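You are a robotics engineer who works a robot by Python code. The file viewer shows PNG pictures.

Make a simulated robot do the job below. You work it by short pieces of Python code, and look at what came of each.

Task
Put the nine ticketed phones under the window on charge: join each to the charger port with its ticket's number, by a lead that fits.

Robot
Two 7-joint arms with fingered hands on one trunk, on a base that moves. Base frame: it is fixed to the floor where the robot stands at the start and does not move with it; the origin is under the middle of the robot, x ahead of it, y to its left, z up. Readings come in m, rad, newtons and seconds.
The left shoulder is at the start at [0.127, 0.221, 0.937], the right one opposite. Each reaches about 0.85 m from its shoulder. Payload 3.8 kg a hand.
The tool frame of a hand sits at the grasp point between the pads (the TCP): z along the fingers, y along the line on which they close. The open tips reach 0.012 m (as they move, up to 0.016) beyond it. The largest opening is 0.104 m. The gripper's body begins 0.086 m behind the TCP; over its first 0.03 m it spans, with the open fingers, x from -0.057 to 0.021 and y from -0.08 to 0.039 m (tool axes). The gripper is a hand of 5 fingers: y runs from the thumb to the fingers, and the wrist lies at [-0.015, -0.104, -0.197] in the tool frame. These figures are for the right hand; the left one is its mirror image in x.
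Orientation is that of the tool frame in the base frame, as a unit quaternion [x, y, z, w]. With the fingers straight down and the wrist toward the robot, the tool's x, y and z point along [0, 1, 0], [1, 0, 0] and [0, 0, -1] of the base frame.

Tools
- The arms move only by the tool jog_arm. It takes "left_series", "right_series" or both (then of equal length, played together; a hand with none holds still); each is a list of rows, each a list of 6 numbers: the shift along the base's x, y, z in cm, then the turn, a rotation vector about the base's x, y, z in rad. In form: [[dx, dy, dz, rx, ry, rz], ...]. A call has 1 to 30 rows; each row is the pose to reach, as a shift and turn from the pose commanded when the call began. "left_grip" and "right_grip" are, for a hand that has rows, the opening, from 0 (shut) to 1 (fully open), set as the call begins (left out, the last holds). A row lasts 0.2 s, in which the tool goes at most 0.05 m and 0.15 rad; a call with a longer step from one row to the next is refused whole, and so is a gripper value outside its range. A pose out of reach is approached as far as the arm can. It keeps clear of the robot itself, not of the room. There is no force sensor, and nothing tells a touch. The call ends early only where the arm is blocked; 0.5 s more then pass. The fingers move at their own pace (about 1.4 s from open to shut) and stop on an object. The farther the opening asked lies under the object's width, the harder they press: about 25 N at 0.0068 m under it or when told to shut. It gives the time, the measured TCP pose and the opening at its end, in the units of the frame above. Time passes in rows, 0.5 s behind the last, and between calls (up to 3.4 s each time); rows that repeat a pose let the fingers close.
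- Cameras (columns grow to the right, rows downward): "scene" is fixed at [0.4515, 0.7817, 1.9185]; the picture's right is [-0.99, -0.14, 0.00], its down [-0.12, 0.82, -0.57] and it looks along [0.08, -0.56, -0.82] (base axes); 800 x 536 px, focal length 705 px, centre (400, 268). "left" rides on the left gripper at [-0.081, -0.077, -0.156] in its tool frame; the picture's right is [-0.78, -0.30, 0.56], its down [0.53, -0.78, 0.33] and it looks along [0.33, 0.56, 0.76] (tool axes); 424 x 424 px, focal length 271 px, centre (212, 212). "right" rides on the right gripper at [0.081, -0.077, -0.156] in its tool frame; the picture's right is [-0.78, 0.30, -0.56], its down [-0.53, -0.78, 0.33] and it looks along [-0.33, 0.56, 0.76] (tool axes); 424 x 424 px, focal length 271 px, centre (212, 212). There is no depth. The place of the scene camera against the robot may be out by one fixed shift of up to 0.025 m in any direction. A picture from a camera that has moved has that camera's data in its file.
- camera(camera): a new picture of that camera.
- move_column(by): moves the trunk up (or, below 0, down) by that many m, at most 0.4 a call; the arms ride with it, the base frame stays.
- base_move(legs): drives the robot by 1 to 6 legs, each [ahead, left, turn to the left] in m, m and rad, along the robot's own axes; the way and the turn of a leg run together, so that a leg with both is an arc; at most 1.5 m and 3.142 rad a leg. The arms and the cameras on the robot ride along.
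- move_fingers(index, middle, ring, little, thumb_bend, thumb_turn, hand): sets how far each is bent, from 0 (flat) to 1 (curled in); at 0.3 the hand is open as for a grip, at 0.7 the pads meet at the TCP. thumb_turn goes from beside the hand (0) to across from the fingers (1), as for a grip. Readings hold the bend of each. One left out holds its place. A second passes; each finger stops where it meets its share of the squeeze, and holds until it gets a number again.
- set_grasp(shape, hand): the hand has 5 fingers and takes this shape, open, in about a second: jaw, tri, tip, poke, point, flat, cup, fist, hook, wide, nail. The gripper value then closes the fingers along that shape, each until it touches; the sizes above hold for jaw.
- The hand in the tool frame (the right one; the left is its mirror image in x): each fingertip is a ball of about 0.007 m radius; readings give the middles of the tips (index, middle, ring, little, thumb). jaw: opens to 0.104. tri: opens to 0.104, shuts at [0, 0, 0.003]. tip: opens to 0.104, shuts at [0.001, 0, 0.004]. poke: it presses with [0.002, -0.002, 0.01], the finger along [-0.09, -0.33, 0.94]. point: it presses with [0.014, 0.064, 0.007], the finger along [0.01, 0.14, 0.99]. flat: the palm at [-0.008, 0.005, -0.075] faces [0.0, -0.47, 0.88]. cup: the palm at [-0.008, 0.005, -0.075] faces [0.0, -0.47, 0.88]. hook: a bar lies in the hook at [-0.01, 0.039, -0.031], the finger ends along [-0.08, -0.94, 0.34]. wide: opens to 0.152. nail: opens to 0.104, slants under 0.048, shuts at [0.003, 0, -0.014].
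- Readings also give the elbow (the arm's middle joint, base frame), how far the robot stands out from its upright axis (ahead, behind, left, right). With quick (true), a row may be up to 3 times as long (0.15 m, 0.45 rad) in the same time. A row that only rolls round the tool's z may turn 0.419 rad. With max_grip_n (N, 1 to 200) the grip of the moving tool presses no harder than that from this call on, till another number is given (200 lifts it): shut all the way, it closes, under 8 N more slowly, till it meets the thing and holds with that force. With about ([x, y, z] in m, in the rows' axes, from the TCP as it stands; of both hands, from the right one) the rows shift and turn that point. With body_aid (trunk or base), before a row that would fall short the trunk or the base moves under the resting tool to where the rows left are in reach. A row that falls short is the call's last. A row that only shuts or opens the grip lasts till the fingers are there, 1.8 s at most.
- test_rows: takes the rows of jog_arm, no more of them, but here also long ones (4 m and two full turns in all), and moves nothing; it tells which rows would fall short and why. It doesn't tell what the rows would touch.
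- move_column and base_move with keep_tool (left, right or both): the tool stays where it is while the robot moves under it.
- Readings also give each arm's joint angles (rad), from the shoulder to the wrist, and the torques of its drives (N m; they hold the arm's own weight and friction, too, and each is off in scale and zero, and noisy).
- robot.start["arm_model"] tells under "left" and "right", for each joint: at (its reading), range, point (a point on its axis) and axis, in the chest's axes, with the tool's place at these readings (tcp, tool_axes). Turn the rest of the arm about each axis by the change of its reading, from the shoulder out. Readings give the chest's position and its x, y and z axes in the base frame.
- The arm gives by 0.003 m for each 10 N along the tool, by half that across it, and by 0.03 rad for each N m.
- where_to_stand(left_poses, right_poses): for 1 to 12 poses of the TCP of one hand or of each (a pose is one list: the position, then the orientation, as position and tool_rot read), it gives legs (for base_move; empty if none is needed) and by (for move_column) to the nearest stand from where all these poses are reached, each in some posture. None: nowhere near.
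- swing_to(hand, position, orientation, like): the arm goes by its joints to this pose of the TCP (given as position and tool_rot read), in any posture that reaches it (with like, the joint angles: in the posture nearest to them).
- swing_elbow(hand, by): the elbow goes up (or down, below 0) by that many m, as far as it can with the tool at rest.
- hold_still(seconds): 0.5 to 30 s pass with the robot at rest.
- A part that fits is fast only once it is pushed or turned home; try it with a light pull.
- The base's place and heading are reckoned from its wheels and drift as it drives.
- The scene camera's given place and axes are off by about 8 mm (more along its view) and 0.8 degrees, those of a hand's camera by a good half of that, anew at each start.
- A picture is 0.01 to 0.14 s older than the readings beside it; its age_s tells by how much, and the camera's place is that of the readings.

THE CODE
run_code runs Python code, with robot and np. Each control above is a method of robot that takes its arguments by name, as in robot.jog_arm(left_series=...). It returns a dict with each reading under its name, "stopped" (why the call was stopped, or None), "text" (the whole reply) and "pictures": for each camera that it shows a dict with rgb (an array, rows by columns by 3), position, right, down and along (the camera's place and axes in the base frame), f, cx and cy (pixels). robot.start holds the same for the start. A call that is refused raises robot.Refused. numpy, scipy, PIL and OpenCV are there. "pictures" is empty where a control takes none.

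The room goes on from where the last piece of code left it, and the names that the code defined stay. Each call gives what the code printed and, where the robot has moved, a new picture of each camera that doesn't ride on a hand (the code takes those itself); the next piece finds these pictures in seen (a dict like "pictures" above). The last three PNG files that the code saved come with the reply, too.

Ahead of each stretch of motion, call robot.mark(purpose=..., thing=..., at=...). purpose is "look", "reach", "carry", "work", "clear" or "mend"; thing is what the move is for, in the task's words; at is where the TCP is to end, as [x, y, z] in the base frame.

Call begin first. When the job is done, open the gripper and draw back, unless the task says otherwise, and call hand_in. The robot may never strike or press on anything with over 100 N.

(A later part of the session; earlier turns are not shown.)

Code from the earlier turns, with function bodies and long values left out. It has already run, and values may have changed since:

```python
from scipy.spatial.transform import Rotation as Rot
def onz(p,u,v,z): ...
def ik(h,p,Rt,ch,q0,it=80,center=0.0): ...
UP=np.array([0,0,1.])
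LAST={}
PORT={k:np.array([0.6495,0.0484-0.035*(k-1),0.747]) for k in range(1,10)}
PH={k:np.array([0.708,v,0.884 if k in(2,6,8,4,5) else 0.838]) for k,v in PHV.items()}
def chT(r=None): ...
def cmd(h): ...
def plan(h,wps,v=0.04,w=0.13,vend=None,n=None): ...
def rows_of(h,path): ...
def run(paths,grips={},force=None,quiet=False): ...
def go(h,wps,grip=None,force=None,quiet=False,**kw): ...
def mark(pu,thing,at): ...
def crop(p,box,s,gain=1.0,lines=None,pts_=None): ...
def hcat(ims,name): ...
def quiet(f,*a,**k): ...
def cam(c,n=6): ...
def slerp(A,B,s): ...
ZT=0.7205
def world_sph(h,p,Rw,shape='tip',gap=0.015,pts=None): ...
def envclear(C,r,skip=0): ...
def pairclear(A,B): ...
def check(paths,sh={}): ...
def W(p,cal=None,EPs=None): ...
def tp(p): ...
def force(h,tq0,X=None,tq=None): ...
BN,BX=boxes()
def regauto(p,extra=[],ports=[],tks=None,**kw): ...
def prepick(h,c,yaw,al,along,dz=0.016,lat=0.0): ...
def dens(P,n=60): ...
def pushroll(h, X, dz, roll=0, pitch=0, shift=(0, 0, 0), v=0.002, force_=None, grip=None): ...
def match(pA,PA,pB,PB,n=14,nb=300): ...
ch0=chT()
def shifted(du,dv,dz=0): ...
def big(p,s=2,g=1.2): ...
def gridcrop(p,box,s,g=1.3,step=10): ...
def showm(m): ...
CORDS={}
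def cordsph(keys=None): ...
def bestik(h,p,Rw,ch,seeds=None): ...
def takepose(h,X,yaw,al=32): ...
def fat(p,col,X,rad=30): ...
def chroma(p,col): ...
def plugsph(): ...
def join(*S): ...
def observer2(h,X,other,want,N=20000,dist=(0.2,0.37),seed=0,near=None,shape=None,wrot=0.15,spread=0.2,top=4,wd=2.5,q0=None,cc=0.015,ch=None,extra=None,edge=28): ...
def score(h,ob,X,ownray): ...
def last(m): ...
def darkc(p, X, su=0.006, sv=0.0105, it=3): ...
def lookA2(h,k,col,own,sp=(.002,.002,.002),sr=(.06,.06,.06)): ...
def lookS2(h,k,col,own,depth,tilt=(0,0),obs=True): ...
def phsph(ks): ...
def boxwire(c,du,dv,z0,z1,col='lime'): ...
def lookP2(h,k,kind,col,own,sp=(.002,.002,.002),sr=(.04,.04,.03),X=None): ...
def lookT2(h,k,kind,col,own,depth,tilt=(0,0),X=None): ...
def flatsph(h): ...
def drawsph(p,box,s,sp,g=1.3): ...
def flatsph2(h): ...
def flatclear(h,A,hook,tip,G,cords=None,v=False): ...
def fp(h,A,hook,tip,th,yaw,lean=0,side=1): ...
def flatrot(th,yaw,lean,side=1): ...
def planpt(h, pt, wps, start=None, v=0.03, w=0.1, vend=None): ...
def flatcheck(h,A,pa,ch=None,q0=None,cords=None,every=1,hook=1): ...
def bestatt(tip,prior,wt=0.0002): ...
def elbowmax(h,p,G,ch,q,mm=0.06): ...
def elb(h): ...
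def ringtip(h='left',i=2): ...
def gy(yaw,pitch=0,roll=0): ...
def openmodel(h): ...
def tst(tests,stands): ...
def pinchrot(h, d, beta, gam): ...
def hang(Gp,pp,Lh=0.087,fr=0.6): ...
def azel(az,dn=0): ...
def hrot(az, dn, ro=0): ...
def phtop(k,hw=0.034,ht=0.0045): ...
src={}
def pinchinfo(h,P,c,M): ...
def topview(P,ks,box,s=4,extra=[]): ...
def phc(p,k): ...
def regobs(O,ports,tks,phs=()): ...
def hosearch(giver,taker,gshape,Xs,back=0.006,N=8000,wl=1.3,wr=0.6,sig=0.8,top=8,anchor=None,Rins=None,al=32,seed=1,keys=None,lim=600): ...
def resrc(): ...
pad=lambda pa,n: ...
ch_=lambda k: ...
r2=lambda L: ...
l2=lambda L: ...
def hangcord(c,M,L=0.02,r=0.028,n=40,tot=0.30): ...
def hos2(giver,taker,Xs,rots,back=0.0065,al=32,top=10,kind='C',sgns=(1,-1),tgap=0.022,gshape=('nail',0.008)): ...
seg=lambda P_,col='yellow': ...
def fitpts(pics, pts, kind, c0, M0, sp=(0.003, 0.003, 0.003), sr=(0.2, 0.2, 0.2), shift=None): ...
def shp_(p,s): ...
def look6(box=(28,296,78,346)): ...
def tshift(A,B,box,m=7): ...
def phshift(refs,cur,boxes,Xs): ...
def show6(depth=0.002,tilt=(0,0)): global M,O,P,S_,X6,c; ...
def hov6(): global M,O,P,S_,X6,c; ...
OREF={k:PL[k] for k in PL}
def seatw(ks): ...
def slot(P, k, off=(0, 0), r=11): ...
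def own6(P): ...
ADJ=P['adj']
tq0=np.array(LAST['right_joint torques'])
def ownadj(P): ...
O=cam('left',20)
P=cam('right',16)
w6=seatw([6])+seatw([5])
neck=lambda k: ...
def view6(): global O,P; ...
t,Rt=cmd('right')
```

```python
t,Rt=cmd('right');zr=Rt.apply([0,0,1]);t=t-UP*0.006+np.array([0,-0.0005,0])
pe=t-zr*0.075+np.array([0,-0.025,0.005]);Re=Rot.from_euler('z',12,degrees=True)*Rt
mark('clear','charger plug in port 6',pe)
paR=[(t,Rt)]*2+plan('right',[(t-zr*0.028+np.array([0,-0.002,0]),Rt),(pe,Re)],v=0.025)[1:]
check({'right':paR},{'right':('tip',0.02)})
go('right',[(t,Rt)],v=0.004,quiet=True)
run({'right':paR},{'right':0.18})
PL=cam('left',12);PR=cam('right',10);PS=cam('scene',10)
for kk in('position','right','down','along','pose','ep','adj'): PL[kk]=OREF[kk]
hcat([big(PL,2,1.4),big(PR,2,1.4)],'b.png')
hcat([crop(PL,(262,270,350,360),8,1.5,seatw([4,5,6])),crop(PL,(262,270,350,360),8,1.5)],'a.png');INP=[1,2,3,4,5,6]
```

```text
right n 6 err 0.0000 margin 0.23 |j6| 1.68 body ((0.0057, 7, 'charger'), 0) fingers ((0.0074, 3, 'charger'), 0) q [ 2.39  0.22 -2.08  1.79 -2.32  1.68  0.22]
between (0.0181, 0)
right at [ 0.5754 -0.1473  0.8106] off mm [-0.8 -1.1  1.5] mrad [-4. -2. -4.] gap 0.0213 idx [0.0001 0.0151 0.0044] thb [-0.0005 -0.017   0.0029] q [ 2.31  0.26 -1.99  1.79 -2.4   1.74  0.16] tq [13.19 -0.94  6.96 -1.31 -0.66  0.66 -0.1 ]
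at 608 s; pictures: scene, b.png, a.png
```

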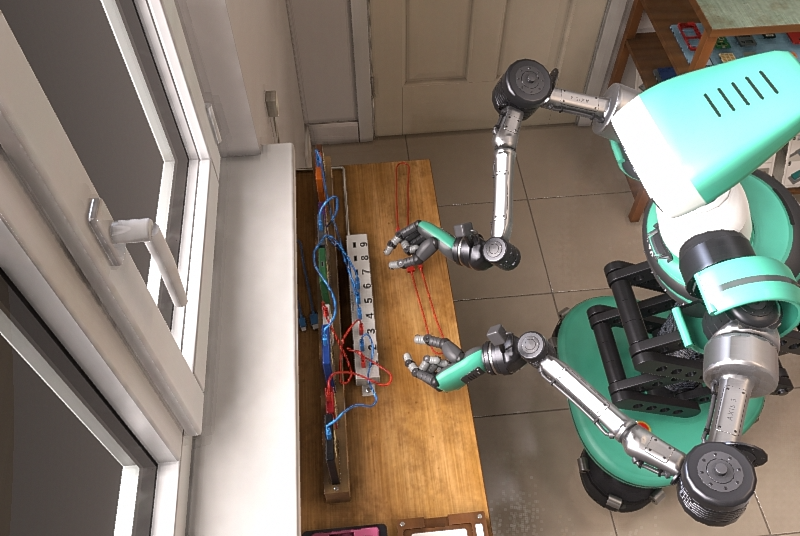

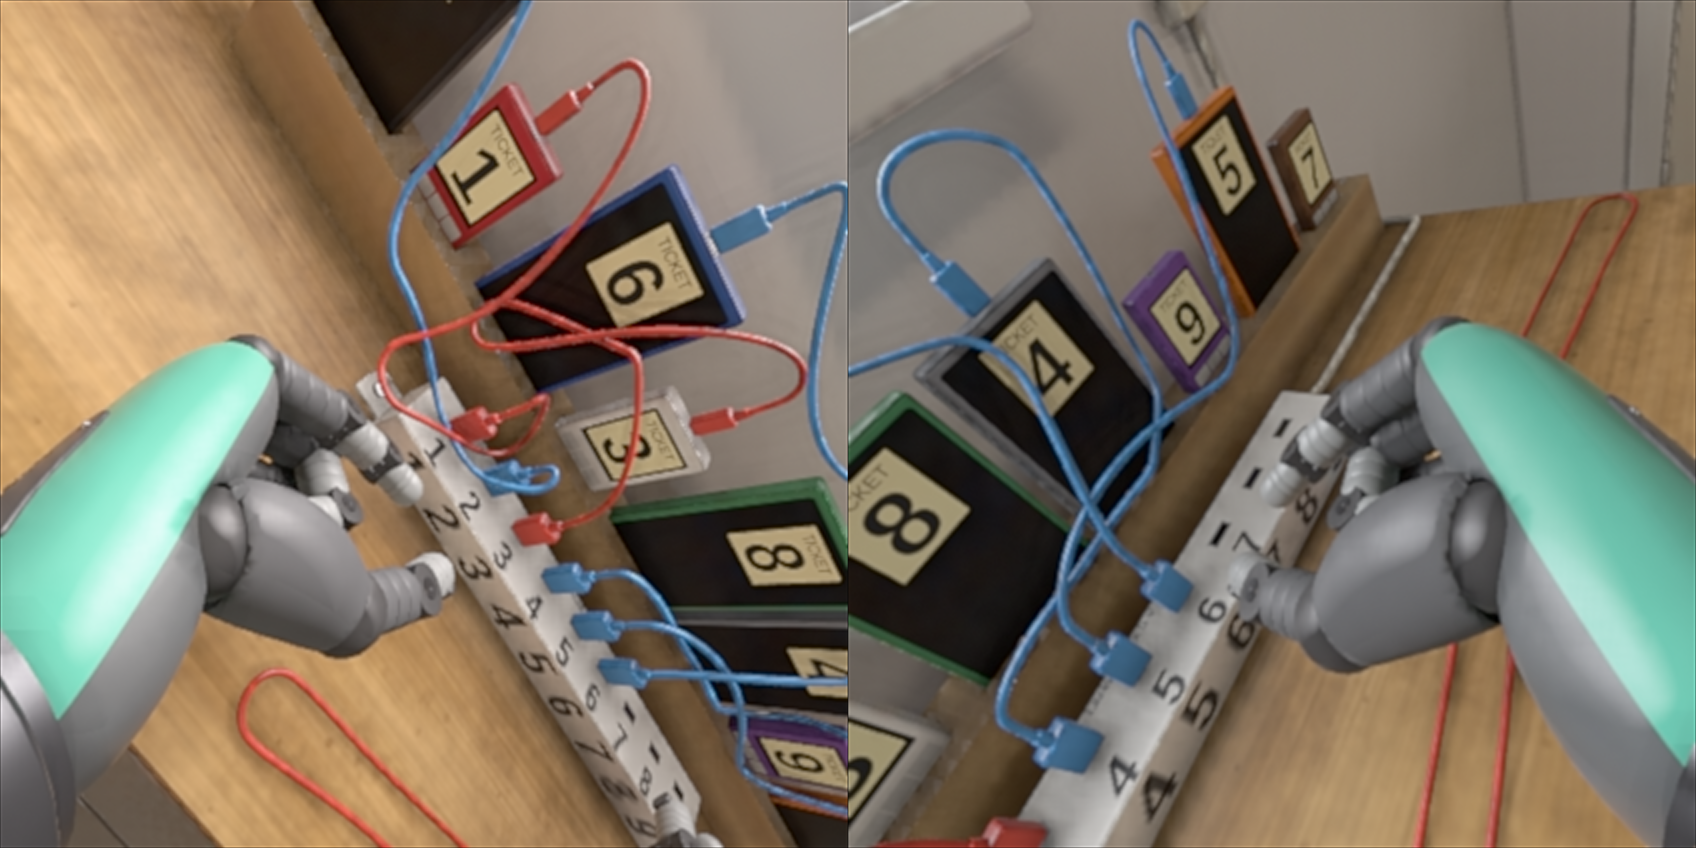

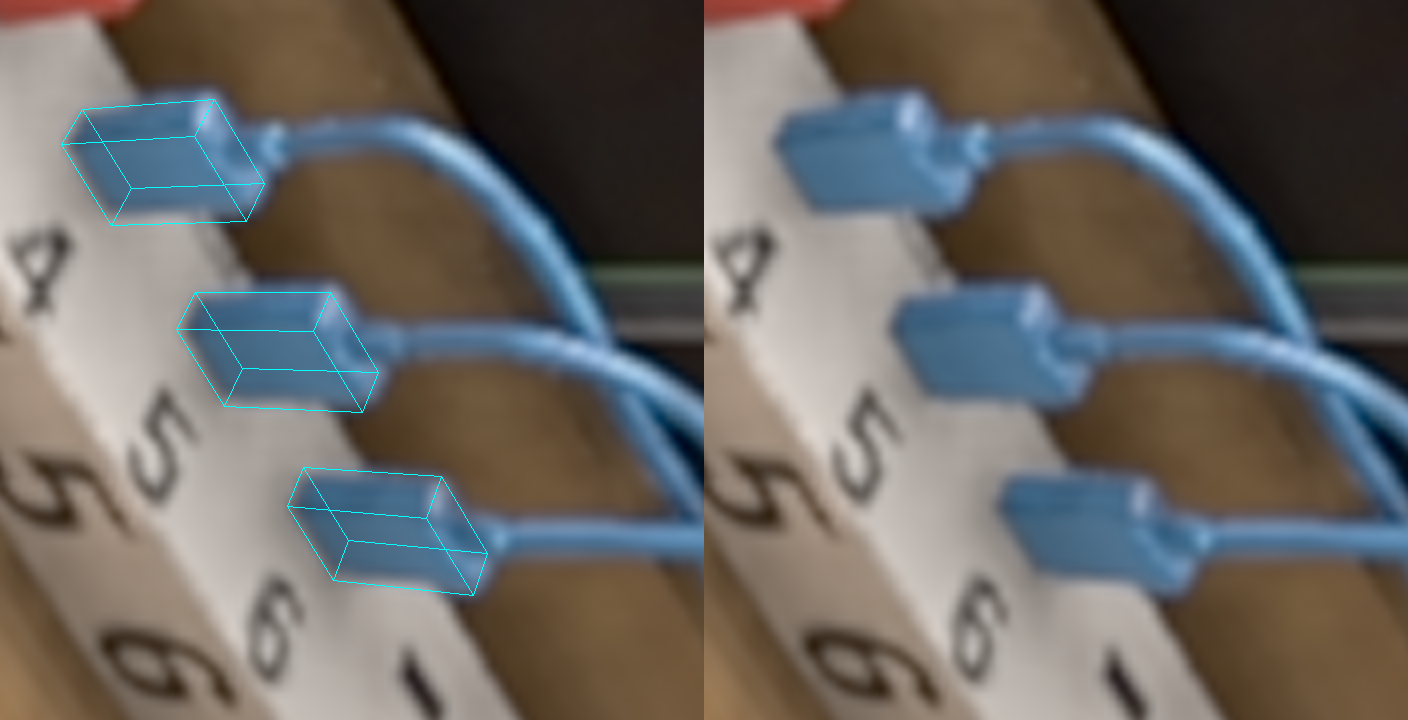

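```python
PS=cam('scene',20);hcat([gridcrop(PS,(290,140,380,345),6,1.6)],'a.png')
print(list(zip(BN,np.round(BX,3).tolist())))
```

```text
[('table', [0.455, 0.797, -0.49, 0.95, 0.68, 0.72]), ('charger', [0.619, 0.665, -0.26, 0.077, 0.7, 0.75]), ('rack', [0.686, 0.726, -0.465, 0.288, 0.7, 0.772]), ('wall', [0.802, 1.0, -2.0, 2.0, 0.0, 2.0]), ('sill', [0.741, 0.9, -0.308, 2.0, 0.95, 0.985]), ('other', [0.465, 0.77, 0.337, 0.9, 0.7, 0.743]), ('ph2', [0.698, 0.712, 0.199, 0.274, 0.7, 0.884]), ('ph1', [0.698, 0.712, 0.131, 0.177, 0.7, 0.841]), ('ph6', [0.699, 0.713, 0.034, 0.109, 0.7, 0.884]), ('ph3', [0.699, 0.713, -0.033, 0.013, 0.7, 0.84]), ('ph8', [0.699, 0.713, -0.13, -0.055, 0.7, 0.884]), ('ph4', [0.699, 0.713, -0.211, -0.136, 0.7, 0.884]), ('ph9', [0.699, 0.713, -0.279, -0.233, 0.7, 0.841]), ('ph5', [0.699, 0.713, -0.375, -0.3, 0.7, 0.885]), ('ph7', [0.699, 0.713, -0.442, -0.396, 0.7, 0.841])]
at 608 s; pictures: a.png
```

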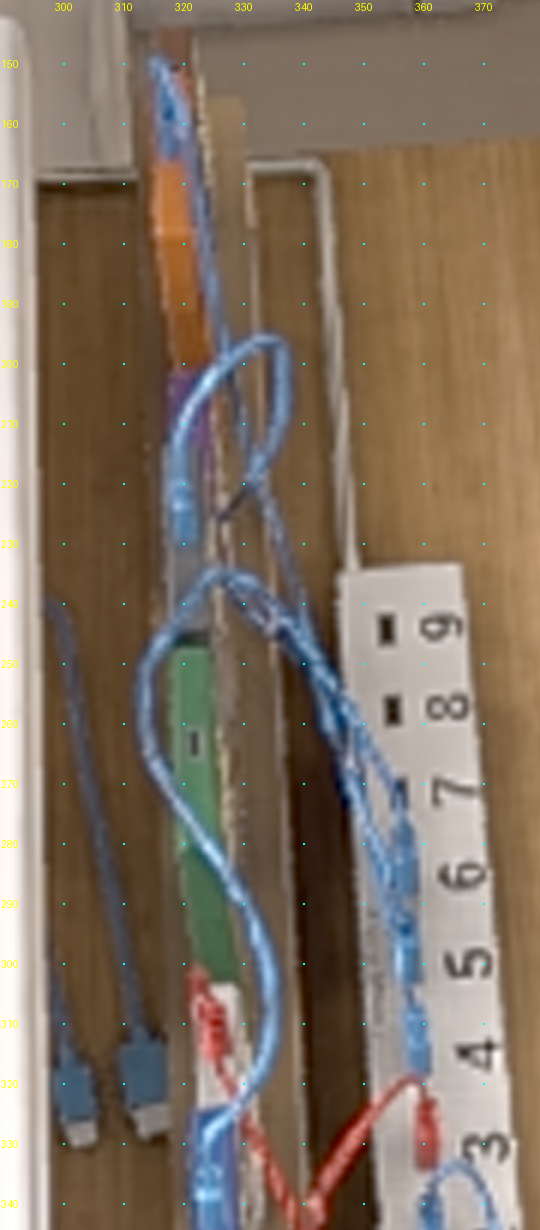

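```python
quiet(regauto,PR,ports=[7,9],tks=[9,5,7])
S6=[(357,279),(355,269),(350,259),(343,249),(335,241),(328,235.5),(324,235.5),(319,242),(314.5,251),(313.5,260),(316,268),(321,276),(327,285),(332,294),(334.5,305),(333.5,315),(329,324),(324.5,329),(324,337)]
R6=r2([(1145,570),(1105,535),(1075,480),(1040,410),(1010,365),(975,343),(935,343),(890,357),(850,370)])
L6=l2([(780,208),(820,187),(843,187),(840,240),(820,320),(812,400),(825,455),(845,475)])
showm([r[:3] for r in match(PR,R6,PS,S6,n=10)]);print();showm([r[:3] for r in match(PL,L6,PS,S6,n=9)])
```

```text
[([0.646, -0.125, 0.781], 1, np.float64(0.1)), ([0.701, -0.137, 0.726], 212, np.float64(-0.4))]
[([0.647, -0.125, 0.806], 14, np.float64(0.0)), ([0.709, -0.138, 0.754], 196, np.float64(-0.0))]
[([0.651, -0.131, 0.823], 28, np.float64(0.8)), ([0.719, -0.147, 0.775], 176, np.float64(-0.2))]
[([0.659, -0.139, 0.838], 44, np.float64(0.4)), ([0.727, -0.159, 0.796], 155, np.float64(-0.9))]
[([0.668, -0.148, 0.851], 60, np.float64(0.7)), ([0.724, -0.166, 0.822], 136, np.float64(-0.3))]
[([0.68, -0.157, 0.864], 78, np.float64(0.5)), ([0.712, -0.168, 0.85], 116, np.float64(-0.7))]
[([0.689, -0.159, 0.878], 91, np.float64(0.0)), ([0.703, -0.163, 0.874], 105, np.float64(-0.1))]
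[([0.686, -0.146, 0.891], 88, np.float64(0.2)), ([0.704, -0.151, 0.886], 107, np.float64(-0.6))]
[([0.68, -0.131, 0.899], 80, np.float64(0.6)), ([0.708, -0.138, 0.892], 114, np.float64(-0.6))]
[([0.674, -0.118, 0.906], 72, np.float64(0.5)), ([0.713, -0.125, 0.897], 123, np.float64(-0.1))]

[([0.705, 0.072, 0.911], 295, np.float64(-0.9))]
[([0.703, 0.073, 0.925], 289, np.float64(-0.0))]
[([0.697, 0.065, 0.929], 276, np.float64(-0.0))]
[([0.689, 0.049, 0.923], 262, np.float64(-0.2))]
[([0.687, 0.035, 0.914], 253, np.float64(-0.6))]
[([0.686, 0.019, 0.907], 243, np.float64(-0.3))]
[([0.687, -0.001, 0.899], 230, np.float64(-0.8))]
[([0.692, -0.025, 0.893], 212, np.float64(-0.4))]
[([0.705, -0.054, 0.893], 185, np.float64(-0.4))]
at 608 s; pictures: none, as the robot has not moved
```

```python
CORDS[6]=np.array([[0.647,-0.127,0.775],[0.647,-0.125,0.806],[0.651,-0.131,0.823],[0.659,-0.139,0.838],[0.668,-0.148,0.851],[0.68,-0.157,0.864],[0.692,-0.16,0.878],[0.704,-0.151,0.888],[0.713,-0.125,0.897],[0.718,-0.095,0.895],[0.705,-0.054,0.893],[0.692,-0.025,0.893],[0.687,-0.001,0.899],[0.686,0.019,0.907],[0.689,0.049,0.923],[0.697,0.065,0.929],[0.703,0.073,0.925],[0.705,0.072,0.905]])
AR=flatsph2('right');print(len(AR),np.round(AR[:5],3))
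c7=np.array([[0.706,-0.4195,0.845],[0.706,-0.4195,0.865],[0.705,-0.417,0.89],[0.695,-0.405,0.90],[0.68,-0.385,0.885],[0.67,-0.36,0.83]]);c7s=(dens(c7,20),np.full(20,0.004))
p5=(np.array([PH[5]+UP*z for z in(0.005,0.012,0.02)]),np.full(3,0.006));cs_=join(cordsph([4,5]),p5)
tips=[(0.775,v_,ZT+0.007) for v_ in(-0.262,-0.29,-0.32,-0.35,-0.38,-0.41,-0.44,-0.47)]
res=[]
for hook in(0,1):
  for th in(25,30,35,40,45,50,60):
    for yaw in(-15,-10,-5,0,5):
      for lean in(-20,-10,0,10,20,30):
        G=flatrot(th,yaw,lean,-1);o=[flatclear('right',AR,hook,t_,G,cs_) for t_ in tips];m=min(a for a,b in o);low=o[0][1]
        m7=min(pairclear(world_sph('right',np.array(t_)-G.apply(AR[hook,:3]),G,AR),c7s) for t_ in tips)
        if low>0.0005: res.append((m,hook,th,yaw,lean,low,m7))
res.sort(reverse=True)
for r in res[:16]: print(np.round(r,4))
for k in sorted(src):
    for l in src[k].splitlines():
        if 'flatrot(' in l and 270<k<312 and not l.startswith('def'): print(k,l[:140])
```

```text
46 [[-0.025 -0.007 -0.056  0.008]
 [-0.035 -0.008 -0.063  0.008]
 [-0.008 -0.004 -0.05   0.008]
 [ 0.     0.015  0.004  0.008]
 [-0.    -0.017  0.003  0.008]]
271 W_in=[((0.71,0.358,0.776),flatrot(28,20,4)),((0.747,0.333,0.765),flatrot(24,19,6)),((0.762,0.30,0.752),flatrot(19,14,8))]
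272 W_in=[((0.768,0.26,0.743),flatrot(18,11,8)),((0.771,0.215,0.7385),flatrot(17,8,6))]
272 W_2=[((0.772,0.187,0.7365),flatrot(17,7,5)),((0.772,0.185,0.7282),flatrot(18,7,5))]
274 LT0=LT.copy();LT=FL[1,:3];d_=flatrot(17,7,5).apply(LT-LT0);print(d_)
274 W_in=[(np.array((0.768,0.26,0.742))+d_*[1,1,0],flatrot(17,11,8)),((0.7705+d_[0],0.215,0.7365),flatrot(16,8,6))]
274 W_2=[((0.7715+d_[0],0.188,0.7355),flatrot(16,7,5)),((0.7715+d_[0],0.185,0.7282),flatrot(17,7,5))]
276 W_2=[((0.764,0.189,0.7352),flatrot(17,7.5,4)),((0.764,0.186,zt_),flatrot(18,7.5,4))]
276 W_3=[((0.761,0.24,zt_),flatrot(20,11,6)),((0.754,0.278,zt_),flatrot(30,21,5))]
278 W_4=[((0.747,0.298,zt_),flatrot(36,38,7)),((0.733,0.306,zt_),flatrot(37,56,2)),((0.705,0.308,zt_),flatrot(36,74,-3)),((0.67,0.307,zt_),flatr
279 W_4=[((0.747,0.297,zt_),flatrot(33,38,7)),((0.733,0.305,zt_),flatrot(34,56,2)),((0.705,0.307,zt_),flatrot(32,74,-3)),((0.67,0.306,zt_),flatr
280                 G=flatrot(th,yaw,lean);m,lo=flatclear('left',FL,0,tip,G,cs2)
280         G=flatrot(*r[1:4]);q,e,m,pts=ik('left',np.array(tip)-G.apply(RT),G,chT(),LAST['left_joint angles'],40,0.3);print(r,'e%.3f m%.2f'%(e,
281 GH=flatrot(52,68,-8);t,Rt=cmd('left');r0=t+Rt.apply(RT)
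at 608 s; pictures: none, as the robot has not moved
```

```python
def flatmodel(T):
    keep=LAST['right_fingertips'];LAST['right_fingertips']=T
    try: A=flatsph2('right')
    finally: LAST['right_fingertips']=keep
    A[35,3]=0.021;return A
AR=flatmodel([[0.013,0.102,-0.02],[-0.011,0.106,-0.019],[-0.0332,0.097,-0.0234],[-0.054,0.077,-0.036],[0.042,0.005,-0.065]])
res=[]
for hook in(0,1):
  for th in(20,25,30,35,40,45,50,55,60):
    for yaw in(-15,-10,-5,0,5,10):
      for lean in(-20,-10,0,10,20):
        G=flatrot(th,yaw,lean,-1);o=[flatclear('right',AR,hook,t_,G,cs_) for t_ in tips];m=min(a for a,b in o);low=o[0][1]
        if low>0.0005 and m>0:
            m7=min(pairclear(world_sph('right',np.array(t_)-G.apply(AR[hook,:3]),G,AR),c7s) for t_ in tips);res.append((m,hook,th,yaw,lean,low,m7))
res.sort(reverse=True)
for r in res[:14]:
    G=flatrot(*r[2:5],-1);p=np.array(tips[0])-G.apply(AR[r[1],:3]);o=[]
    for du,dv in[(0,0),(0,-0.1),(0.04,-0.1),(0.07,-0.1),(0,-0.17)]:
        q,e,m=bestik('right',p,G,shifted(du,dv),[LAST['right_joint angles'],[2.0,0.8,-1.5,1.2,-1.5,1.0,-1.2],[2.3,0.8,-2.1,1.0,-2.5,1.2,0.1]]);o.append('%.2f'%m if e<1e-3 else 'X%.3f'%e)
    print(np.round(r,4),o)
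```

```text
[ 0.0008  1.     25.      5.     10.      0.0081  0.0052] ['X0.059', 'X0.031', '0.00', '0.00', 'X0.018']
[ 0.0002  1.     20.      5.     10.      0.0069  0.0085] ['X0.063', 'X0.034', '0.04', '0.00', 'X0.021']
[ 0.0001  1.     35.     10.      0.      0.0036 -0.001 ] ['X0.042', 'X0.013', '0.10', '0.20', 'X0.002']
at 608 s; pictures: none, as the robot has not moved
```

```python
for a in[(25,5,10),(35,10,0),(40,5,5)]:
    print(a)
    for t_ in tips[::2]: flatclear('right',AR,1,t_,flatrot(*a,-1),cs_,v=True)
    C,r=world_sph('right',np.array(tips[0])-flatrot(*a,-1).apply(AR[1,:3]),flatrot(*a,-1),AR);print(np.round(np.c_[C,r][[0,1,2,3,4,21,23,25,26,28,29,31,32,33,34,35,36]],3).tolist())
```

```text
(25, 5, 10)
{'rack': (0.0123, 30), 'wall': (0.0008, 34), 'ph9': (0.0104, 43), 'ph5': (0.0019, 24), 'ph7': (0.0013, 32)} next lowest 0.0081 17
{'rack': (0.0123, 30), 'wall': (0.0008, 34), 'ph5': (0.0053, 45), 'ph7': (0.0025, 24)} next lowest 0.0081 17
{'rack': (0.0127, 30), 'wall': (0.0008, 34), 'ph5': (0.0259, 43), 'ph7': (0.0041, 24)} next lowest 0.0081 17
{'rack': (0.0251, 12), 'wall': (0.0008, 34), 'ph7': (0.0198, 43)} next lowest 0.0081 17
[[0.777, -0.232, 0.737, 0.008], [0.775, -0.262, 0.728, 0.008], [0.778, -0.214, 0.753, 0.008], [0.772, -0.207, 0.776, 0.008], [0.732, -0.287, 0.84, 0.008], [0.732, -0.298, 0.841, 0.01], [0.732, -0.322, 0.842, 0.014], [0.732, -0.347, 0.843, 0.014], [0.753, -0.312, 0.808, 0.017], [0.748, -0.358, 0.83, 0.021], [0.756, -0.331, 0.778, 0.017], [0.753, -0.374, 0.798, 0.021], [0.748, -0.396, 0.831, 0.034], [0.751, -0.43, 0.848, 0.037], [0.755, -0.464, 0.865, 0.046], [0.736, -0.386, 0.936, 0.021], [0.741, -0.39, 0.895, 0.013]]
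(35, 10, 0)
{'rack': (0.0178, 29), 'wall': (0.0046, 3), 'sill': (0.0182, 35), 'ph9': (0.023, 45), 'ph5': (0.0001, 32), 'ph7': (0.0097, 32)} next lowest 0.0036 0
{'rack': (0.0178, 29), 'wall': (0.0046, 3), 'ph5': (0.0129, 24), 'ph7': (0.0029, 32)} next lowest 0.0036 0
{'rack': (0.0178, 29), 'wall': (0.0046, 3), 'ph5': (0.0263, 44), 'ph7': (0.0173, 24)} next lowest 0.0036 0
{'rack': (0.0264, 16), 'wall': (0.0046, 3), 'ph7': (0.0251, 44)} next lowest 0.0036 0
[[0.784, -0.232, 0.731, 0.008], [0.775, -0.262, 0.728, 0.008], [0.79, -0.212, 0.744, 0.008], [0.79, -0.201, 0.766, 0.008], [0.75, -0.263, 0.848, 0.008], [0.748, -0.273, 0.85, 0.01], [0.745, -0.297, 0.855, 0.014], [0.741, -0.321, 0.86, 0.014], [0.76, -0.295, 0.818, 0.017], [0.752, -0.337, 0.848, 0.021], [0.755, -0.319, 0.791, 0.017], [0.749, -0.357, 0.818, 0.021], [0.747, -0.373, 0.855, 0.034], [0.747, -0.404, 0.877, 0.037], [0.749, -0.436, 0.898, 0.046], [0.756, -0.347, 0.957, 0.021], [0.753, -0.358, 0.917, 0.013]]
(40, 5, 5)
{'rack': (0.0235, 29), 'wall': (-0.0063, 34), 'sill': (-0.0012, 35), 'ph9': (0.0183, 45), 'ph5': (0.0075, 32), 'ph7': (0.0236, 32)} next lowest 0.0011 0
{'rack': (0.0235, 29), 'wall': (-0.0063, 34), 'ph5': (0.0113, 24), 'ph7': (0.0133, 32)} next lowest 0.0011 0
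{'rack': (0.0235, 29), 'wall': (-0.0063, 34), 'ph5': (0.018, 44), 'ph7': (0.0171, 24)} next lowest 0.0011 0
{'rack': (0.0275, 16), 'wall': (-0.0063, 34), 'ph7': (0.018, 44)} next lowest 0.0011 0
[[0.779, -0.231, 0.729, 0.008], [0.775, -0.262, 0.728, 0.008], [0.782, -0.209, 0.739, 0.008], [0.779, -0.196, 0.76, 0.008], [0.742, -0.255, 0.846, 0.008], [0.742, -0.266, 0.85, 0.01], [0.742, -0.289, 0.856, 0.014], [0.741, -0.313, 0.864, 0.014], [0.759, -0.289, 0.82, 0.017], [0.755, -0.328, 0.853, 0.021], [0.759, -0.315, 0.795, 0.017], [0.756, -0.351, 0.826, 0.021], [0.754, -0.364, 0.864, 0.034], [0.758, -0.393, 0.889, 0.037], [0.762, -0.422, 0.913, 0.046], [0.753, -0.328, 0.963, 0.021], [0.754, -0.342, 0.924, 0.013]]
at 608 s; pictures: none, as the robot has not moved
```

```python
from scipy.optimize import minimize
print([np.round(onz(W(PS),*p_,ZT+0.002),3) for p_ in[(297.5,239.5),(300.5,243),(302,255),(307,285),(312,310),(313,317),(302,322),(298,300)]])
def bestflat(A,hook,tip,cords,starts,thr=(15,80),lowmin=0.001):
    out=[]
    def f(x):
        m,low=flatclear('right',A,hook,tip,flatrot(*x,-1),cords);return -m+3*max(0,lowmin-low)+0.001*max(0,thr[0]-x[0],x[0]-thr[1])
    for s in starts:
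        r=minimize(f,s,method='Nelder-Mead',options=dict(xatol=0.2,fatol=1e-5,initial_simplex=np.array([s,s+np.array([6,0,0]),s+np.array([0,5,0]),s+np.array([0,0,8])])));out.append((round(-r.fun,4),np.round(r.x,1).tolist()))
    return sorted(out,reverse=True)[:2]
st=[np.array(s,float) for s in[(25,5,10),(38,7,2),(50,10,0),(60,20,-10),(45,0,15),(70,30,-10)]]
for hook in(1,0,2):
    for t_ in[(0.773,-0.268,ZT+0.007),(0.77,-0.33,ZT+0.007),(0.765,-0.42,ZT+0.007)]: print(hook,t_[1],bestflat(AR,hook,t_,cs_,st))
```

```text
[array([ 0.767, -0.279,  0.722]), array([ 0.761, -0.268,  0.722]), array([ 0.758, -0.236,  0.722]), array([ 0.749, -0.159,  0.722]), array([ 0.741, -0.097,  0.722]), array([ 0.739, -0.081,  0.722]), array([ 0.761, -0.071,  0.722]), array([ 0.768, -0.124,  0.722])]
1 -0.268 [(np.float64(0.004), [31.5, 8.7, -3.8]), (np.float64(0.0039), [31.6, 8.7, -3.8])]
1 -0.33 [(np.float64(0.0066), [39.6, 9.6, -2.5]), (np.float64(0.0066), [39.6, 9.6, -2.6])]
1 -0.42 [(np.float64(0.015), [15.1, 8.0, -3.5]), (np.float64(0.0148), [21.2, 8.2, -2.7])]
0 -0.268 [(np.float64(0.0046), [42.0, 8.2, -11.5]), (np.float64(0.0046), [42.0, 8.2, -11.5])]
0 -0.33 [(np.float64(0.0094), [57.5, 11.4, -1.2]), (np.float64(0.0094), [55.7, 10.8, -1.9])]
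0 -0.42 [(np.float64(0.0162), [45.2, 9.1, -3.3]), (np.float64(0.0162), [45.2, 9.1, -3.3])]
2 -0.268 [(np.float64(-0.0017), [71.9, 18.2, 28.7]), (np.float64(-0.015), [54.3, 5.6, -13.8])]
2 -0.33 [(np.float64(0.0049), [67.0, 9.6, -9.3]), (np.float64(0.0048), [67.1, 9.7, -9.3])]
2 -0.42 [(np.float64(0.0142), [68.8, 12.3, 0.2]), (np.float64(0.0142), [68.8, 12.3, 0.2])]
at 608 s; pictures: none, as the robot has not moved
```

```python
Gt0=flatrot(42,8.2,-11.5,-1);ptow=np.array([0.773,-0.268,ZT+0.007])-Gt0.apply(AR[0,:3])
def ins(h,X,z=0.022): return takepose(h,X+UP*z+np.array([-0.004,0,0]),0,30)
def insb(h,X,z=0.03): p,G=takepose(h,X+UP*z+np.array([-0.04,0,0.02]),0,30);return p,G
tests=[('tow','right',ptow,Gt0),('Rp7','right',*insb('right',PORT[7])),('Lp7','left',*insb('left',PORT[7])),('Rp8','right',*insb('right',PORT[8])),('Lp8','left',*insb('left',PORT[8])),('Rp9','right',*insb('right',PORT[9])),('Lp9','left',*insb('left',PORT[9])),('Lph8','left',*insb('left',PH[8])),('Rph8','right',*insb('right',PH[8])),('Rph9','right',*insb('right',PH[9])),('Lph9','left',*insb('left',PH[9])),('Rph7','right',*insb('right',PH[7])),('LpickR','left',*prepick('left',(0.535,-0.27),0,3,0.007,0)),('RpickM','right',*prepick('right',(0.539,-0.183),190,3,0.007,0))]
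tst(tests,[(0,0),(0.03,-0.04),(0.05,-0.05),(0,-0.1),(0.03,-0.1),(0.05,-0.1),(0.03,-0.15),(0.05,-0.15)]);print(ch0[0],chT()[0])
```

```text
0 0: tow X0.048 | Rp7 0.20 | Lp7 X0.074 | Rp8 0.18 | Lp8 X0.152 | Rp9 0.18 | Lp9 X0.145 | Lph8 0.10 | Rph8 0.19 | Rph9 0.25 | Lph9 X0.229 | Rph7 0.21 | LpickR X0.029 | RpickM 0.22 | 
0.03 -0.04: tow X0.003 | Rp7 0.19 | Lp7 X0.007 | Rp8 0.18 | Lp8 X0.059 | Rp9 0.15 | Lp9 X0.126 | Lph8 0.12 | Rph8 0.16 | Rph9 0.17 | Lph9 X0.124 | Rph7 0.22 | LpickR 0.11 | RpickM 0.15 | 
0.05 -0.05: tow 0.19 | Rp7 0.19 | Lp7 0.00 | Rp8 0.17 | Lp8 X0.045 | Rp9 0.14 | Lp9 X0.105 | Lph8 0.11 | Rph8 0.14 | Rph9 0.13 | Lph9 X0.170 | Rph7 0.22 | LpickR 0.14 | RpickM 0.09 | 
0 -0.1: tow X0.018 | Rp7 0.21 | Lp7 0.12 | Rp8 0.22 | Lp8 0.06 | Rp9 0.21 | Lp9 X0.018 | Lph8 0.18 | Rph8 0.18 | Rph9 0.22 | Lph9 X0.091 | Rph7 0.27 | LpickR 0.31 | RpickM 0.33 | 
0.03 -0.1: tow 0.22 | Rp7 0.19 | Lp7 0.10 | Rp8 0.20 | Lp8 0.05 | Rp9 0.19 | Lp9 X0.019 | Lph8 0.15 | Rph8 0.15 | Rph9 0.17 | Lph9 X0.065 | Rph7 0.26 | LpickR 0.31 | RpickM 0.23 | 
0.05 -0.1: tow 0.30 | Rp7 0.18 | Lp7 0.09 | Rp8 0.19 | Lp8 0.04 | Rp9 0.18 | Lp9 X0.022 | Lph8 0.13 | Rph8 0.13 | Rph9 0.15 | Lph9 X0.055 | Rph7 0.23 | LpickR 0.30 | RpickM 0.16 | 
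0.03 -0.15: tow 0.32 | Rp7 0.17 | Lp7 0.15 | Rp8 0.19 | Lp8 0.12 | Rp9 0.20 | Lp9 0.08 | Lph8 0.15 | Rph8 0.12 | Rph9 0.18 | Lph9 0.07 | Rph7 0.21 | LpickR 0.47 | RpickM 0.32 | 
0.05 -0.15: tow 0.39 | Rp7 0.16 | Lp7 0.14 | Rp8 0.18 | Lp8 0.11 | Rp9 0.19 | Lp9 0.07 | Lph8 0.13 | Rph8 0.11 | Rph9 0.16 | Lph9 0.07 | Rph7 0.17 | LpickR 0.46 | RpickM 0.26 | 
[0.0911 0.0019 0.9548] [-0.0107 -0.1002  0.9511]
at 608 s; pictures: none, as the robot has not moved
```

```python
def tst2(tests,stands):
    for du,dv in stands:
        ch=shifted(du,dv);print(du,dv,end=': ')
        for nm,h,p,G in tests:
            q,e,m=bestik(h,p,G,ch,[[2.2,0.2,-2.0,1.4,-2.3,1.7,0.1],[2.0,0.8,-1.5,2.1,-2.0,1.0,-1.2]]);print(nm,'%.2f(%.1f,%.1f)'%(m,q[4],q[5]) if e<1e-3 else 'X%.3f'%e,end=' | ')
        print()
tst2([tests[i] for i in(0,1,2,3,4,5,6,7,8,9,10,11)],[(-0.1,-0.1),(-0.1,-0.2),(-0.1,-0.27),(-0.05,-0.2),(0,-0.2),(0.02,-0.15),(0,-0.25),(0.02,-0.25),(0.02,-0.3),(-0.05,-0.3)])
```

```text
-0.1 -0.1: tow X0.108 | Rp7 0.30(-2.2,1.7) | Lp7 0.15(-2.2,1.8) | Rp8 0.32(-2.3,1.7) | Lp8 0.02(-2.3,1.8) | Rp9 0.33(-2.3,1.7) | Lp9 X0.088 | Lph8 0.32(-2.2,1.7) | Rph8 0.27(-2.2,1.7) | Rph9 0.40(-2.3,1.6) | Lph9 X0.302 | Rph7 0.31(-2.6,1.5) | 
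-0.1 -0.2: tow X0.100 | Rp7 0.23(-2.2,1.8) | Lp7 0.29(-2.2,1.7) | Rp8 0.27(-2.2,1.7) | Lp8 0.27(-2.2,1.7) | Rp9 0.29(-2.2,1.7) | Lp9 0.24(-2.2,1.8) | Lph8 0.35(-2.2,1.7) | Rph8 X0.235 | Rph9 0.36(-2.2,1.7) | Lph9 0.08(-2.3,1.7) | Rph7 0.44(-2.4,1.6) | 
-0.1 -0.27: tow X0.090 | Rp7 X0.014 | Lp7 0.31(-2.3,1.7) | Rp8 0.11(-2.2,1.8) | Lp8 0.30(-2.2,1.7) | Rp9 0.23(-2.2,1.8) | Lp9 0.29(-2.2,1.7) | Lph8 0.38(-2.3,1.6) | Rph8 X0.265 | Rph9 0.25(-2.2,1.7) | Lph9 0.34(-2.2,1.7) | Rph7 0.39(-2.3,1.6) | 
-0.05 -0.2: tow X0.055 | Rp7 0.19(-2.1,1.8) | Lp7 0.24(-2.1,1.8) | Rp8 0.22(-2.1,1.8) | Lp8 0.22(-2.1,1.8) | Rp9 0.24(-2.1,1.8) | Lp9 0.19(-2.1,1.8) | Lph8 0.26(-2.2,1.7) | Rph8 X0.027 | Rph9 0.28(-2.1,1.7) | Lph9 0.18(-2.1,1.8) | Rph7 0.33(-2.4,1.7) | 
0 -0.2: tow X0.003 | Rp7 0.15(-1.9,1.9) | Lp7 0.20(-2.0,1.8) | Rp8 0.18(-1.9,1.8) | Lp8 0.18(-1.9,1.8) | Rp9 0.20(-2.0,1.8) | Lp9 0.15(-1.9,1.9) | Lph8 0.19(-2.1,1.8) | Rph8 0.05(-2.0,1.9) | Rph9 0.22(-2.0,1.8) | Lph9 0.16(-2.0,1.8) | Rph7 0.23(-2.4,1.8) | 
0.02 -0.15: tow 0.27(-0.9,1.6) | Rp7 0.18(-1.9,1.8) | Lp7 0.16(-1.9,1.9) | Rp8 0.19(-1.9,1.8) | Lp8 0.13(-1.9,1.9) | Rp9 0.20(-2.0,1.8) | Lp9 0.09(-1.9,1.9) | Lph8 0.17(-2.0,1.8) | Rph8 0.13(-1.9,1.9) | Rph9 0.20(-2.1,1.8) | Lph9 0.06(-2.0,1.9) | Rph7 0.23(-2.5,1.8) | 
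0 -0.25: tow X0.002 | Rp7 0.09(-2.0,1.9) | Lp7 0.21(-2.0,1.8) | Rp8 0.14(-1.9,1.9) | Lp8 0.21(-2.0,1.8) | Rp9 0.17(-1.9,1.8) | Lp9 0.19(-1.9,1.8) | Lph8 0.18(-2.2,1.8) | Rph8 X0.101 | Rph9 0.20(-2.0,1.8) | Lph9 0.19(-2.0,1.8) | Rph7 0.22(-2.3,1.8) | 
0.02 -0.25: tow 0.41(-1.0,1.5) | Rp7 0.08(-1.9,1.9) | Lp7 0.20(-2.0,1.8) | Rp8 0.12(-1.9,1.9) | Lp8 0.19(-1.9,1.8) | Rp9 0.16(-1.9,1.9) | Lp9 0.18(-1.9,1.8) | Lph8 0.15(-2.2,1.9) | Rph8 X0.080 | Rph9 0.18(-1.9,1.8) | Lph9 0.17(-1.9,1.8) | Rph7 0.19(-2.2,1.8) | 
0.02 -0.3: tow 0.44(-1.0,1.4) | Rp7 X0.026 | Lp7 0.19(-2.1,1.8) | Rp8 0.04(-1.9,1.9) | Lp8 0.20(-2.0,1.8) | Rp9 0.11(-1.9,1.9) | Lp9 0.20(-2.0,1.8) | Lph8 0.15(-2.3,1.9) | Rph8 X0.248 | Rph9 0.16(-1.9,1.8) | Lph9 0.19(-2.0,1.8) | Rph7 0.19(-2.1,1.8) | 
-0.05 -0.3: tow X0.057 | Rp7 X0.044 | Lp7 0.25(-2.3,1.8) | Rp8 0.05(-2.2,1.9) | Lp8 0.25(-2.2,1.8) | Rp9 0.16(-2.1,1.8) | Lp9 0.25(-2.1,1.8) | Lph8 0.29(-2.3,1.7) | Rph8 X0.353 | Rph9 0.22(-2.1,1.8) | Lph9 0.27(-2.1,1.7) | Rph7 0.29(-2.2,1.7) |
at 608 s; pictures: none, as the robot has not moved
```

```python
DB=np.array([0.127,-0.12,0]);Gw=flatrot(42,12,-8,-1);pw_=np.array([0.745,-0.51,0.95])-Gw.apply(AR[0,:3])
t,Rt=cmd('right');p0,R0=cmd('left')
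paR=plan('right',[((0.555,-0.26,0.88),slerp(Rt,Gw,0.45)),(pw_-DB,Gw)],vend=0.02)
pl_,Gl=takepose('left',(0.535,-0.06,0.93),-45,32)
paL=plan('left',[((0.49,0.065,0.86),slerp(R0,Gl,0.5)),(pl_-DB,Gl)],v=0.025,vend=0.02)
check({'left':paL,'right':paR});q=flatcheck('right',AR,paR,cords=cordsph(),every=4,hook=0);print(np.round(q,2))
n=max(len(paL),len(paR));print(robot.test_rows(left_series=rows_of('left',pad(paL,n)),right_series=rows_of('right',pad(paR,n)))['text'][:300])
for s_ in np.linspace(0,1,6):
    a=world_sph('right',pw_-DB*(1-s_),Gw,AR);b=world_sph('left',pl_-DB*(1-s_),Gl,'tip',0.02);print(envclear(*a),round(pairclear(a,cordsph()),3),envclear(*b),round(pairclear(b,cordsph()),3))
```

```text
left n 16 err 0.0929 margin 0.00 |j6| 0.89 body ((0.043, 8, 'table'), 0) fingers ((0.068, 0, 'charger'), 0) q [ 2.01  1.5  -1.13  2.51 -2.22  1.31 -0.7 ]
right n 16 err 0.0277 margin 0.00 |j6| 0.90 body ((0.0637, 8, 'table'), 0) fingers ((0.0641, 0, 'charger'), 0) q [ 2.35  0.45 -1.28  0.11 -1.    2.01 -2.79]
between (0.1153, 0)
0 [ 0.562 -0.258  0.796] e0.000 m0.36  cord 97
4 [ 0.593 -0.317  0.822] e0.000 m0.41  cord 63
8 [ 0.615 -0.36   0.861] e0.000 m0.72  cord 52
12 [ 0.623 -0.382  0.912] e0.000 m0.40  cord 55
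15 [ 0.618 -0.39   0.95 ] e0.028 m0.00  cord 80
[ 2.35  0.45 -1.21  0.11 -1.07  2.01 -2.79]
left hand would fall short: row 6, 7, 8, 9, 10, 11, 12, 13, 14, 15, 16 (row 6: joint 4 at its end (1 is at the shoulder); short by 0.007 m and 0.017 rad; the last pose is in reach with the trunk moved by 0.15 m; with body_aid the robot looks for a place from which the rows are in reach)
right hand w
(0.0956, 2, 'ph5') 0.08 (0.1968, 8, 'table') 0.229
(0.0821, 2, 'ph5') 0.074 (0.1887, 8, 'table') 0.213
(0.0809, 2, 'ph5') 0.08 (0.1838, 8, 'table') 0.197
(0.0861, 3, 'wall') 0.098 (0.1821, 8, 'table') 0.173
(0.0607, 3, 'wall') 0.122 (0.1751, 0, 'ph8') 0.152
(0.0353, 3, 'wall') 0.151 (0.1484, 0, 'ph8') 0.138
at 608 s; pictures: scene
```

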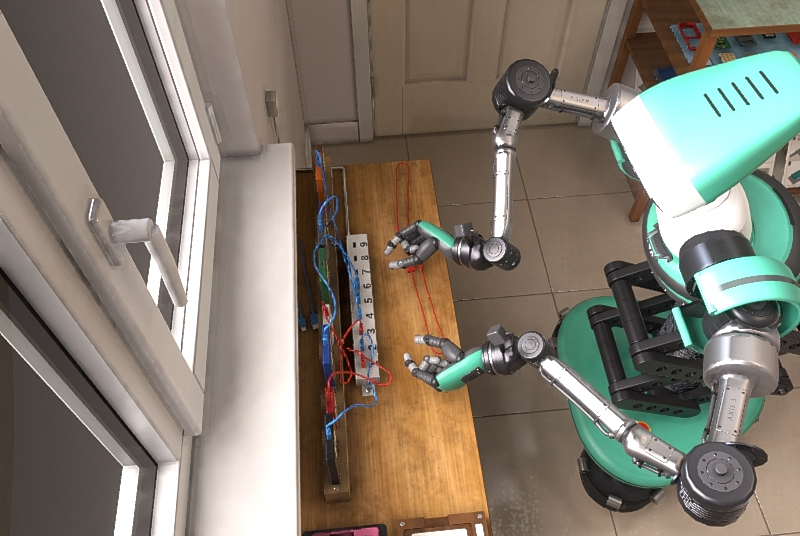

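```python
import inspect
p=cam('scene',3)
big(p,2,'s0.png') if False else None
```

```text
at 608 s; pictures: none, as the robot has not moved
```

```python
p=cam('scene',6)
big(p,2).save('s0.png')
print(BN,BX)
```

```text
['table', 'charger', 'rack', 'wall', 'sill', 'other', 'ph2', 'ph1', 'ph6', 'ph3', 'ph8', 'ph4', 'ph9', 'ph5', 'ph7'] [[ 0.455   0.797  -0.49    0.95    0.68    0.7205]
 [ 0.619   0.665  -0.26    0.077   0.7     0.75  ]
 [ 0.686   0.726  -0.465   0.288   0.7     0.772 ]
 [ 0.802   1.     -2.      2.      0.      2.    ]
 [ 0.741   0.9    -0.308   2.      0.95    0.985 ]
 [ 0.465   0.77    0.337   0.9     0.7     0.743 ]
 [ 0.6983  0.7123  0.1985  0.2735  0.7     0.8845]
 [ 0.698   0.712   0.1309  0.1769  0.7     0.8405]
 [ 0.6987  0.7127  0.0342  0.1092  0.7     0.8842]
 [ 0.6988  0.7128 -0.0333  0.0127  0.7     0.8403]
 [ 0.6986  0.7126 -0.1298 -0.0548  0.7     0.8844]
 [ 0.6989  0.7129 -0.2115 -0.1365  0.7     0.884 ]
 [ 0.6987  0.7127 -0.2786 -0.2326  0.7     0.8407]
 [ 0.699   0.713  -0.3753 -0.3003  0.7     0.8848]
 [ 0.699   0.713  -0.4424 -0.3964  0.7     0.8408]]
at 608 s; pictures: s0.png
```

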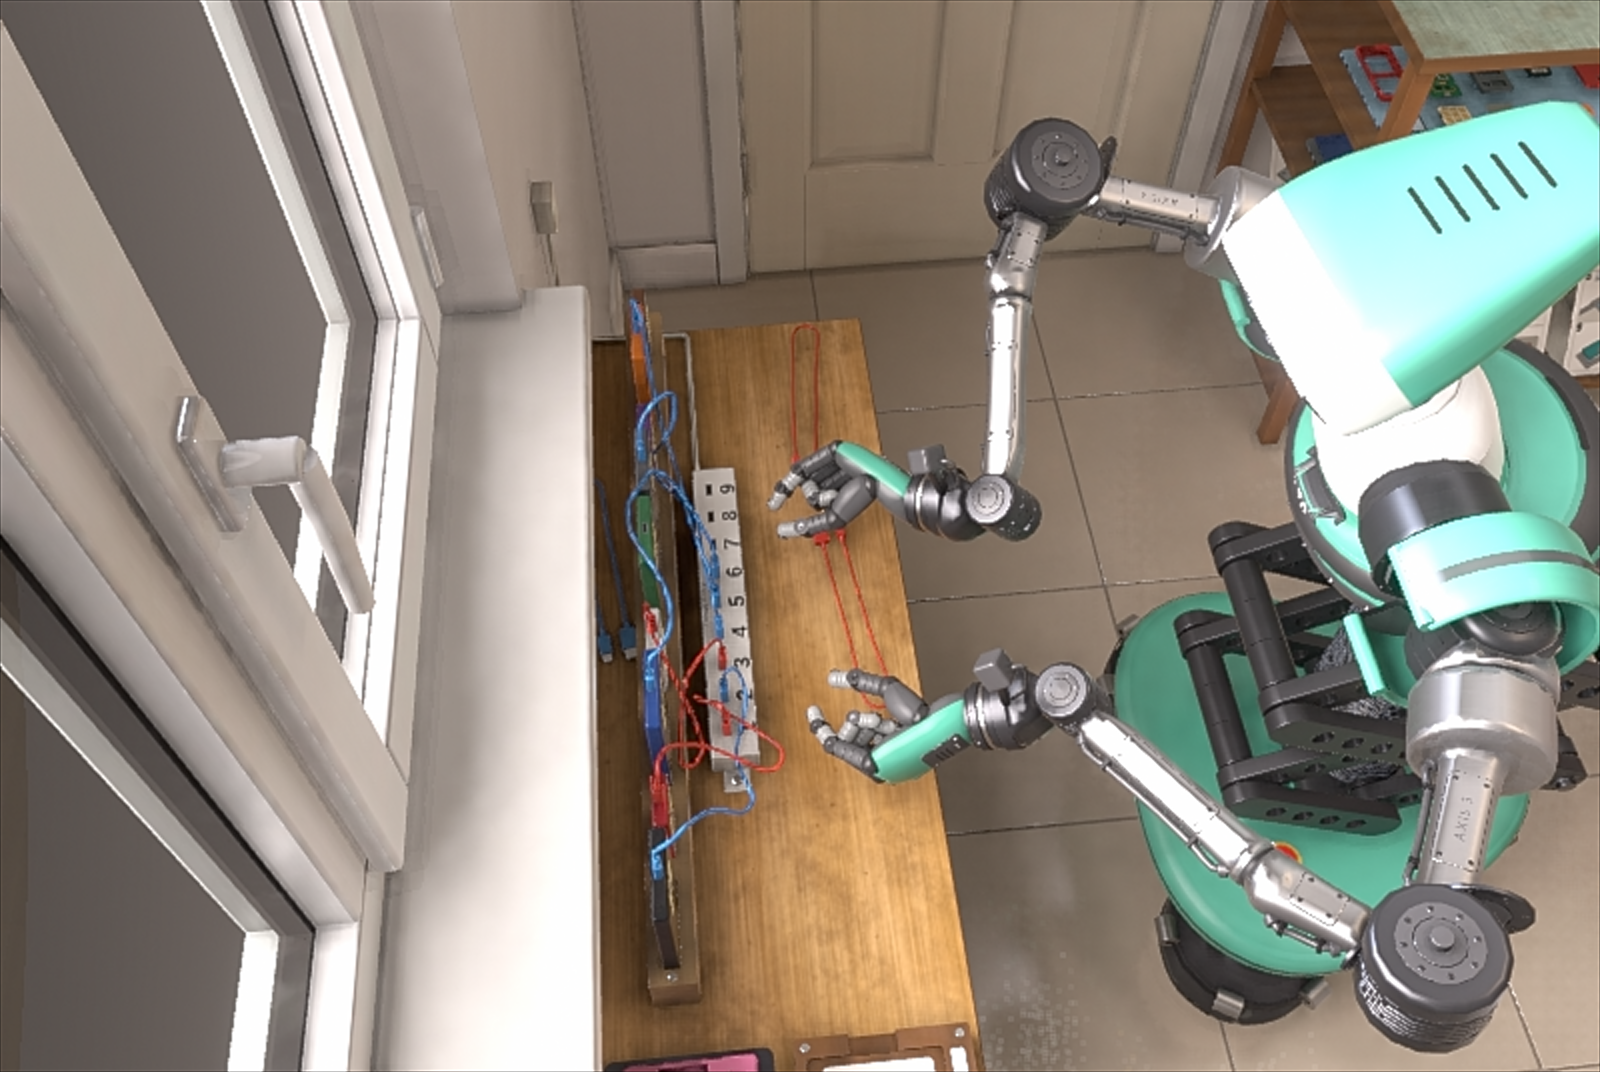

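```python
ch=chT();print(ch[0],ch0[0],DB)
def rel(du,dv): c=chT();return (c[0]+np.array([du,dv,0]),c[1])
for h in('left','right'):
    p,G=cmd(h);print(h,np.round(p,3),np.round(G.as_matrix().T,2).tolist())
    q=np.array(LAST[h+'_joint angles'])
    for f in(0.25,0.5,0.75,1):
        q,e,m,pts=ik(h,p,G,rel(DB[0]*f,DB[1]*f),q,40,0.3);print(f,np.round(q,2),'%.4f %.2f'%(e,m))
G=flatrot(42,8.2,-11.5,-1);tip=np.array([0.773,-0.268,ZT+0.007]);p=tip-G.apply(AR[0,:3])
for d in[(0.127,-0.12),(0.10,-0.12),(0.10,-0.16),(0.08,-0.16),(0.08,-0.2),(0.06,-0.2),(0.127,-0.16)]:
    out=[]
    for tp_,G_ in[(tip,G),([0.773,-0.42,ZT+0.007],flatrot(45,9,-3,-1)),([0.773,-0.56,ZT+0.007],flatrot(45,12,-3,-1))]:
        q,e,m=bestik('right',np.array(tp_)-G_.apply(AR[0,:3]),G_,rel(*d),[LAST['right_joint angles'],[2.0,0.8,-1.5,1.2,-2.0,1.0,-1.2],[2.3,0.8,-2.1,1.0,-1.5,1.7,0.1]]);out.append('%.3f %.2f %s'%(e,m,np.round(q,1)))
    print(d,out)
```

```text
[-0.0107 -0.1002  0.9511] [0.0911 0.0019 0.9548] [ 0.127 -0.12   0.   ]
left [0.555 0.052 0.797] [[-0.47, -0.11, -0.88], [0.6, 0.69, -0.4], [0.65, -0.71, -0.26]]
0.25 [ 1.74  1.36 -1.5   2.31 -2.76  0.84 -0.13] 0.0000 0.10
0.5 [ 1.6   1.54 -1.38  2.41 -2.76  0.76 -0.14] 0.0000 0.10
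0.75 [ 1.63  1.73 -1.44  2.49 -2.77  0.64 -0.14] 0.0000 0.03
1 [ 1.86  1.93 -1.69  2.51 -2.68  0.52 -0.3 ] 0.0180 0.00
right [ 0.576 -0.146  0.809] [[0.49, 0.11, 0.87], [0.19, -0.98, 0.02], [0.85, 0.15, -0.5]]
0.25 [ 2.44  0.12 -2.09  1.82 -2.21  1.72  0.3 ] 0.0000 0.28
0.5 [ 2.48  0.01 -2.08  1.83 -2.11  1.76  0.38] 0.0000 0.24
0.75 [ 2.5  -0.1  -2.04  1.82 -2.02  1.81  0.45] 0.0000 0.20
1 [ 2.52 -0.21 -2.    1.79 -1.94  1.86  0.5 ] 0.0000 0.15
(0.127, -0.12) ['0.000 0.41 [ 1.8  0.4 -1.2  0.7 -1.   1.5 -2.6]', '0.000 0.04 [ 1.9  0.5 -1.3  0.5 -1.   1.7 -3. ]', '0.049 0.00 [ 2.   0.5 -1.6  0.1 -0.8  1.9 -3. ]']
(0.1, -0.12) ['0.004 0.22 [ 2.   0.2 -1.4  0.3 -0.8  1.6 -2.8]', '0.025 0.00 [ 2.   0.3 -1.2  0.  -1.2  1.8 -3. ]', '0.074 0.00 [ 2.   0.5 -1.6  0.  -0.8  1.9 -3. ]']
(0.1, -0.16) ['0.005 0.25 [ 1.9  0.1 -1.4  0.3 -0.9  1.5 -2.7]', '0.014 0.00 [ 2.   0.2 -1.5  0.1 -0.9  1.8 -3. ]', '0.054 0.00 [ 2.   0.4 -1.1  0.  -1.3  1.9 -3. ]']
(0.08, -0.16) ['0.024 0.37 [ 1.9  0.2 -1.2  0.5 -1.   1.5 -2.6]', '0.034 0.00 [ 2.   0.2 -1.2  0.  -1.1  1.8 -3. ]', '0.070 0.00 [ 2.   0.4 -1.5  0.1 -0.8  1.8 -3. ]']
(0.08, -0.2) ['0.028 0.40 [ 1.9  0.1 -1.2  0.5 -1.   1.4 -2.6]', '0.027 0.11 [ 2.   0.3 -1.5  0.4 -0.8  1.6 -2.9]', '0.053 0.00 [ 2.   0.3 -1.1  0.  -1.2  1.9 -3. ]']
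(0.06, -0.2) ['0.047 0.38 [ 1.9  0.1 -1.2  0.4 -1.   1.5 -2.6]', '0.041 0.13 [ 2.   0.4 -1.6  0.5 -0.7  1.5 -2.9]', '0.063 0.11 [ 2.   0.6 -1.5  0.6 -0.8  1.6 -2.9]']
(0.127, -0.16) ['0.000 0.45 [ 1.8  0.3 -1.2  0.7 -1.   1.4 -2.5]', '0.000 0.15 [ 1.9  0.5 -1.2  0.6 -1.   1.7 -2.9]', '0.025 0.00 [ 2.   0.4 -1.1  0.  -1.3  1.9 -3. ]']
at 608 s; pictures: none, as the robot has not moved
```

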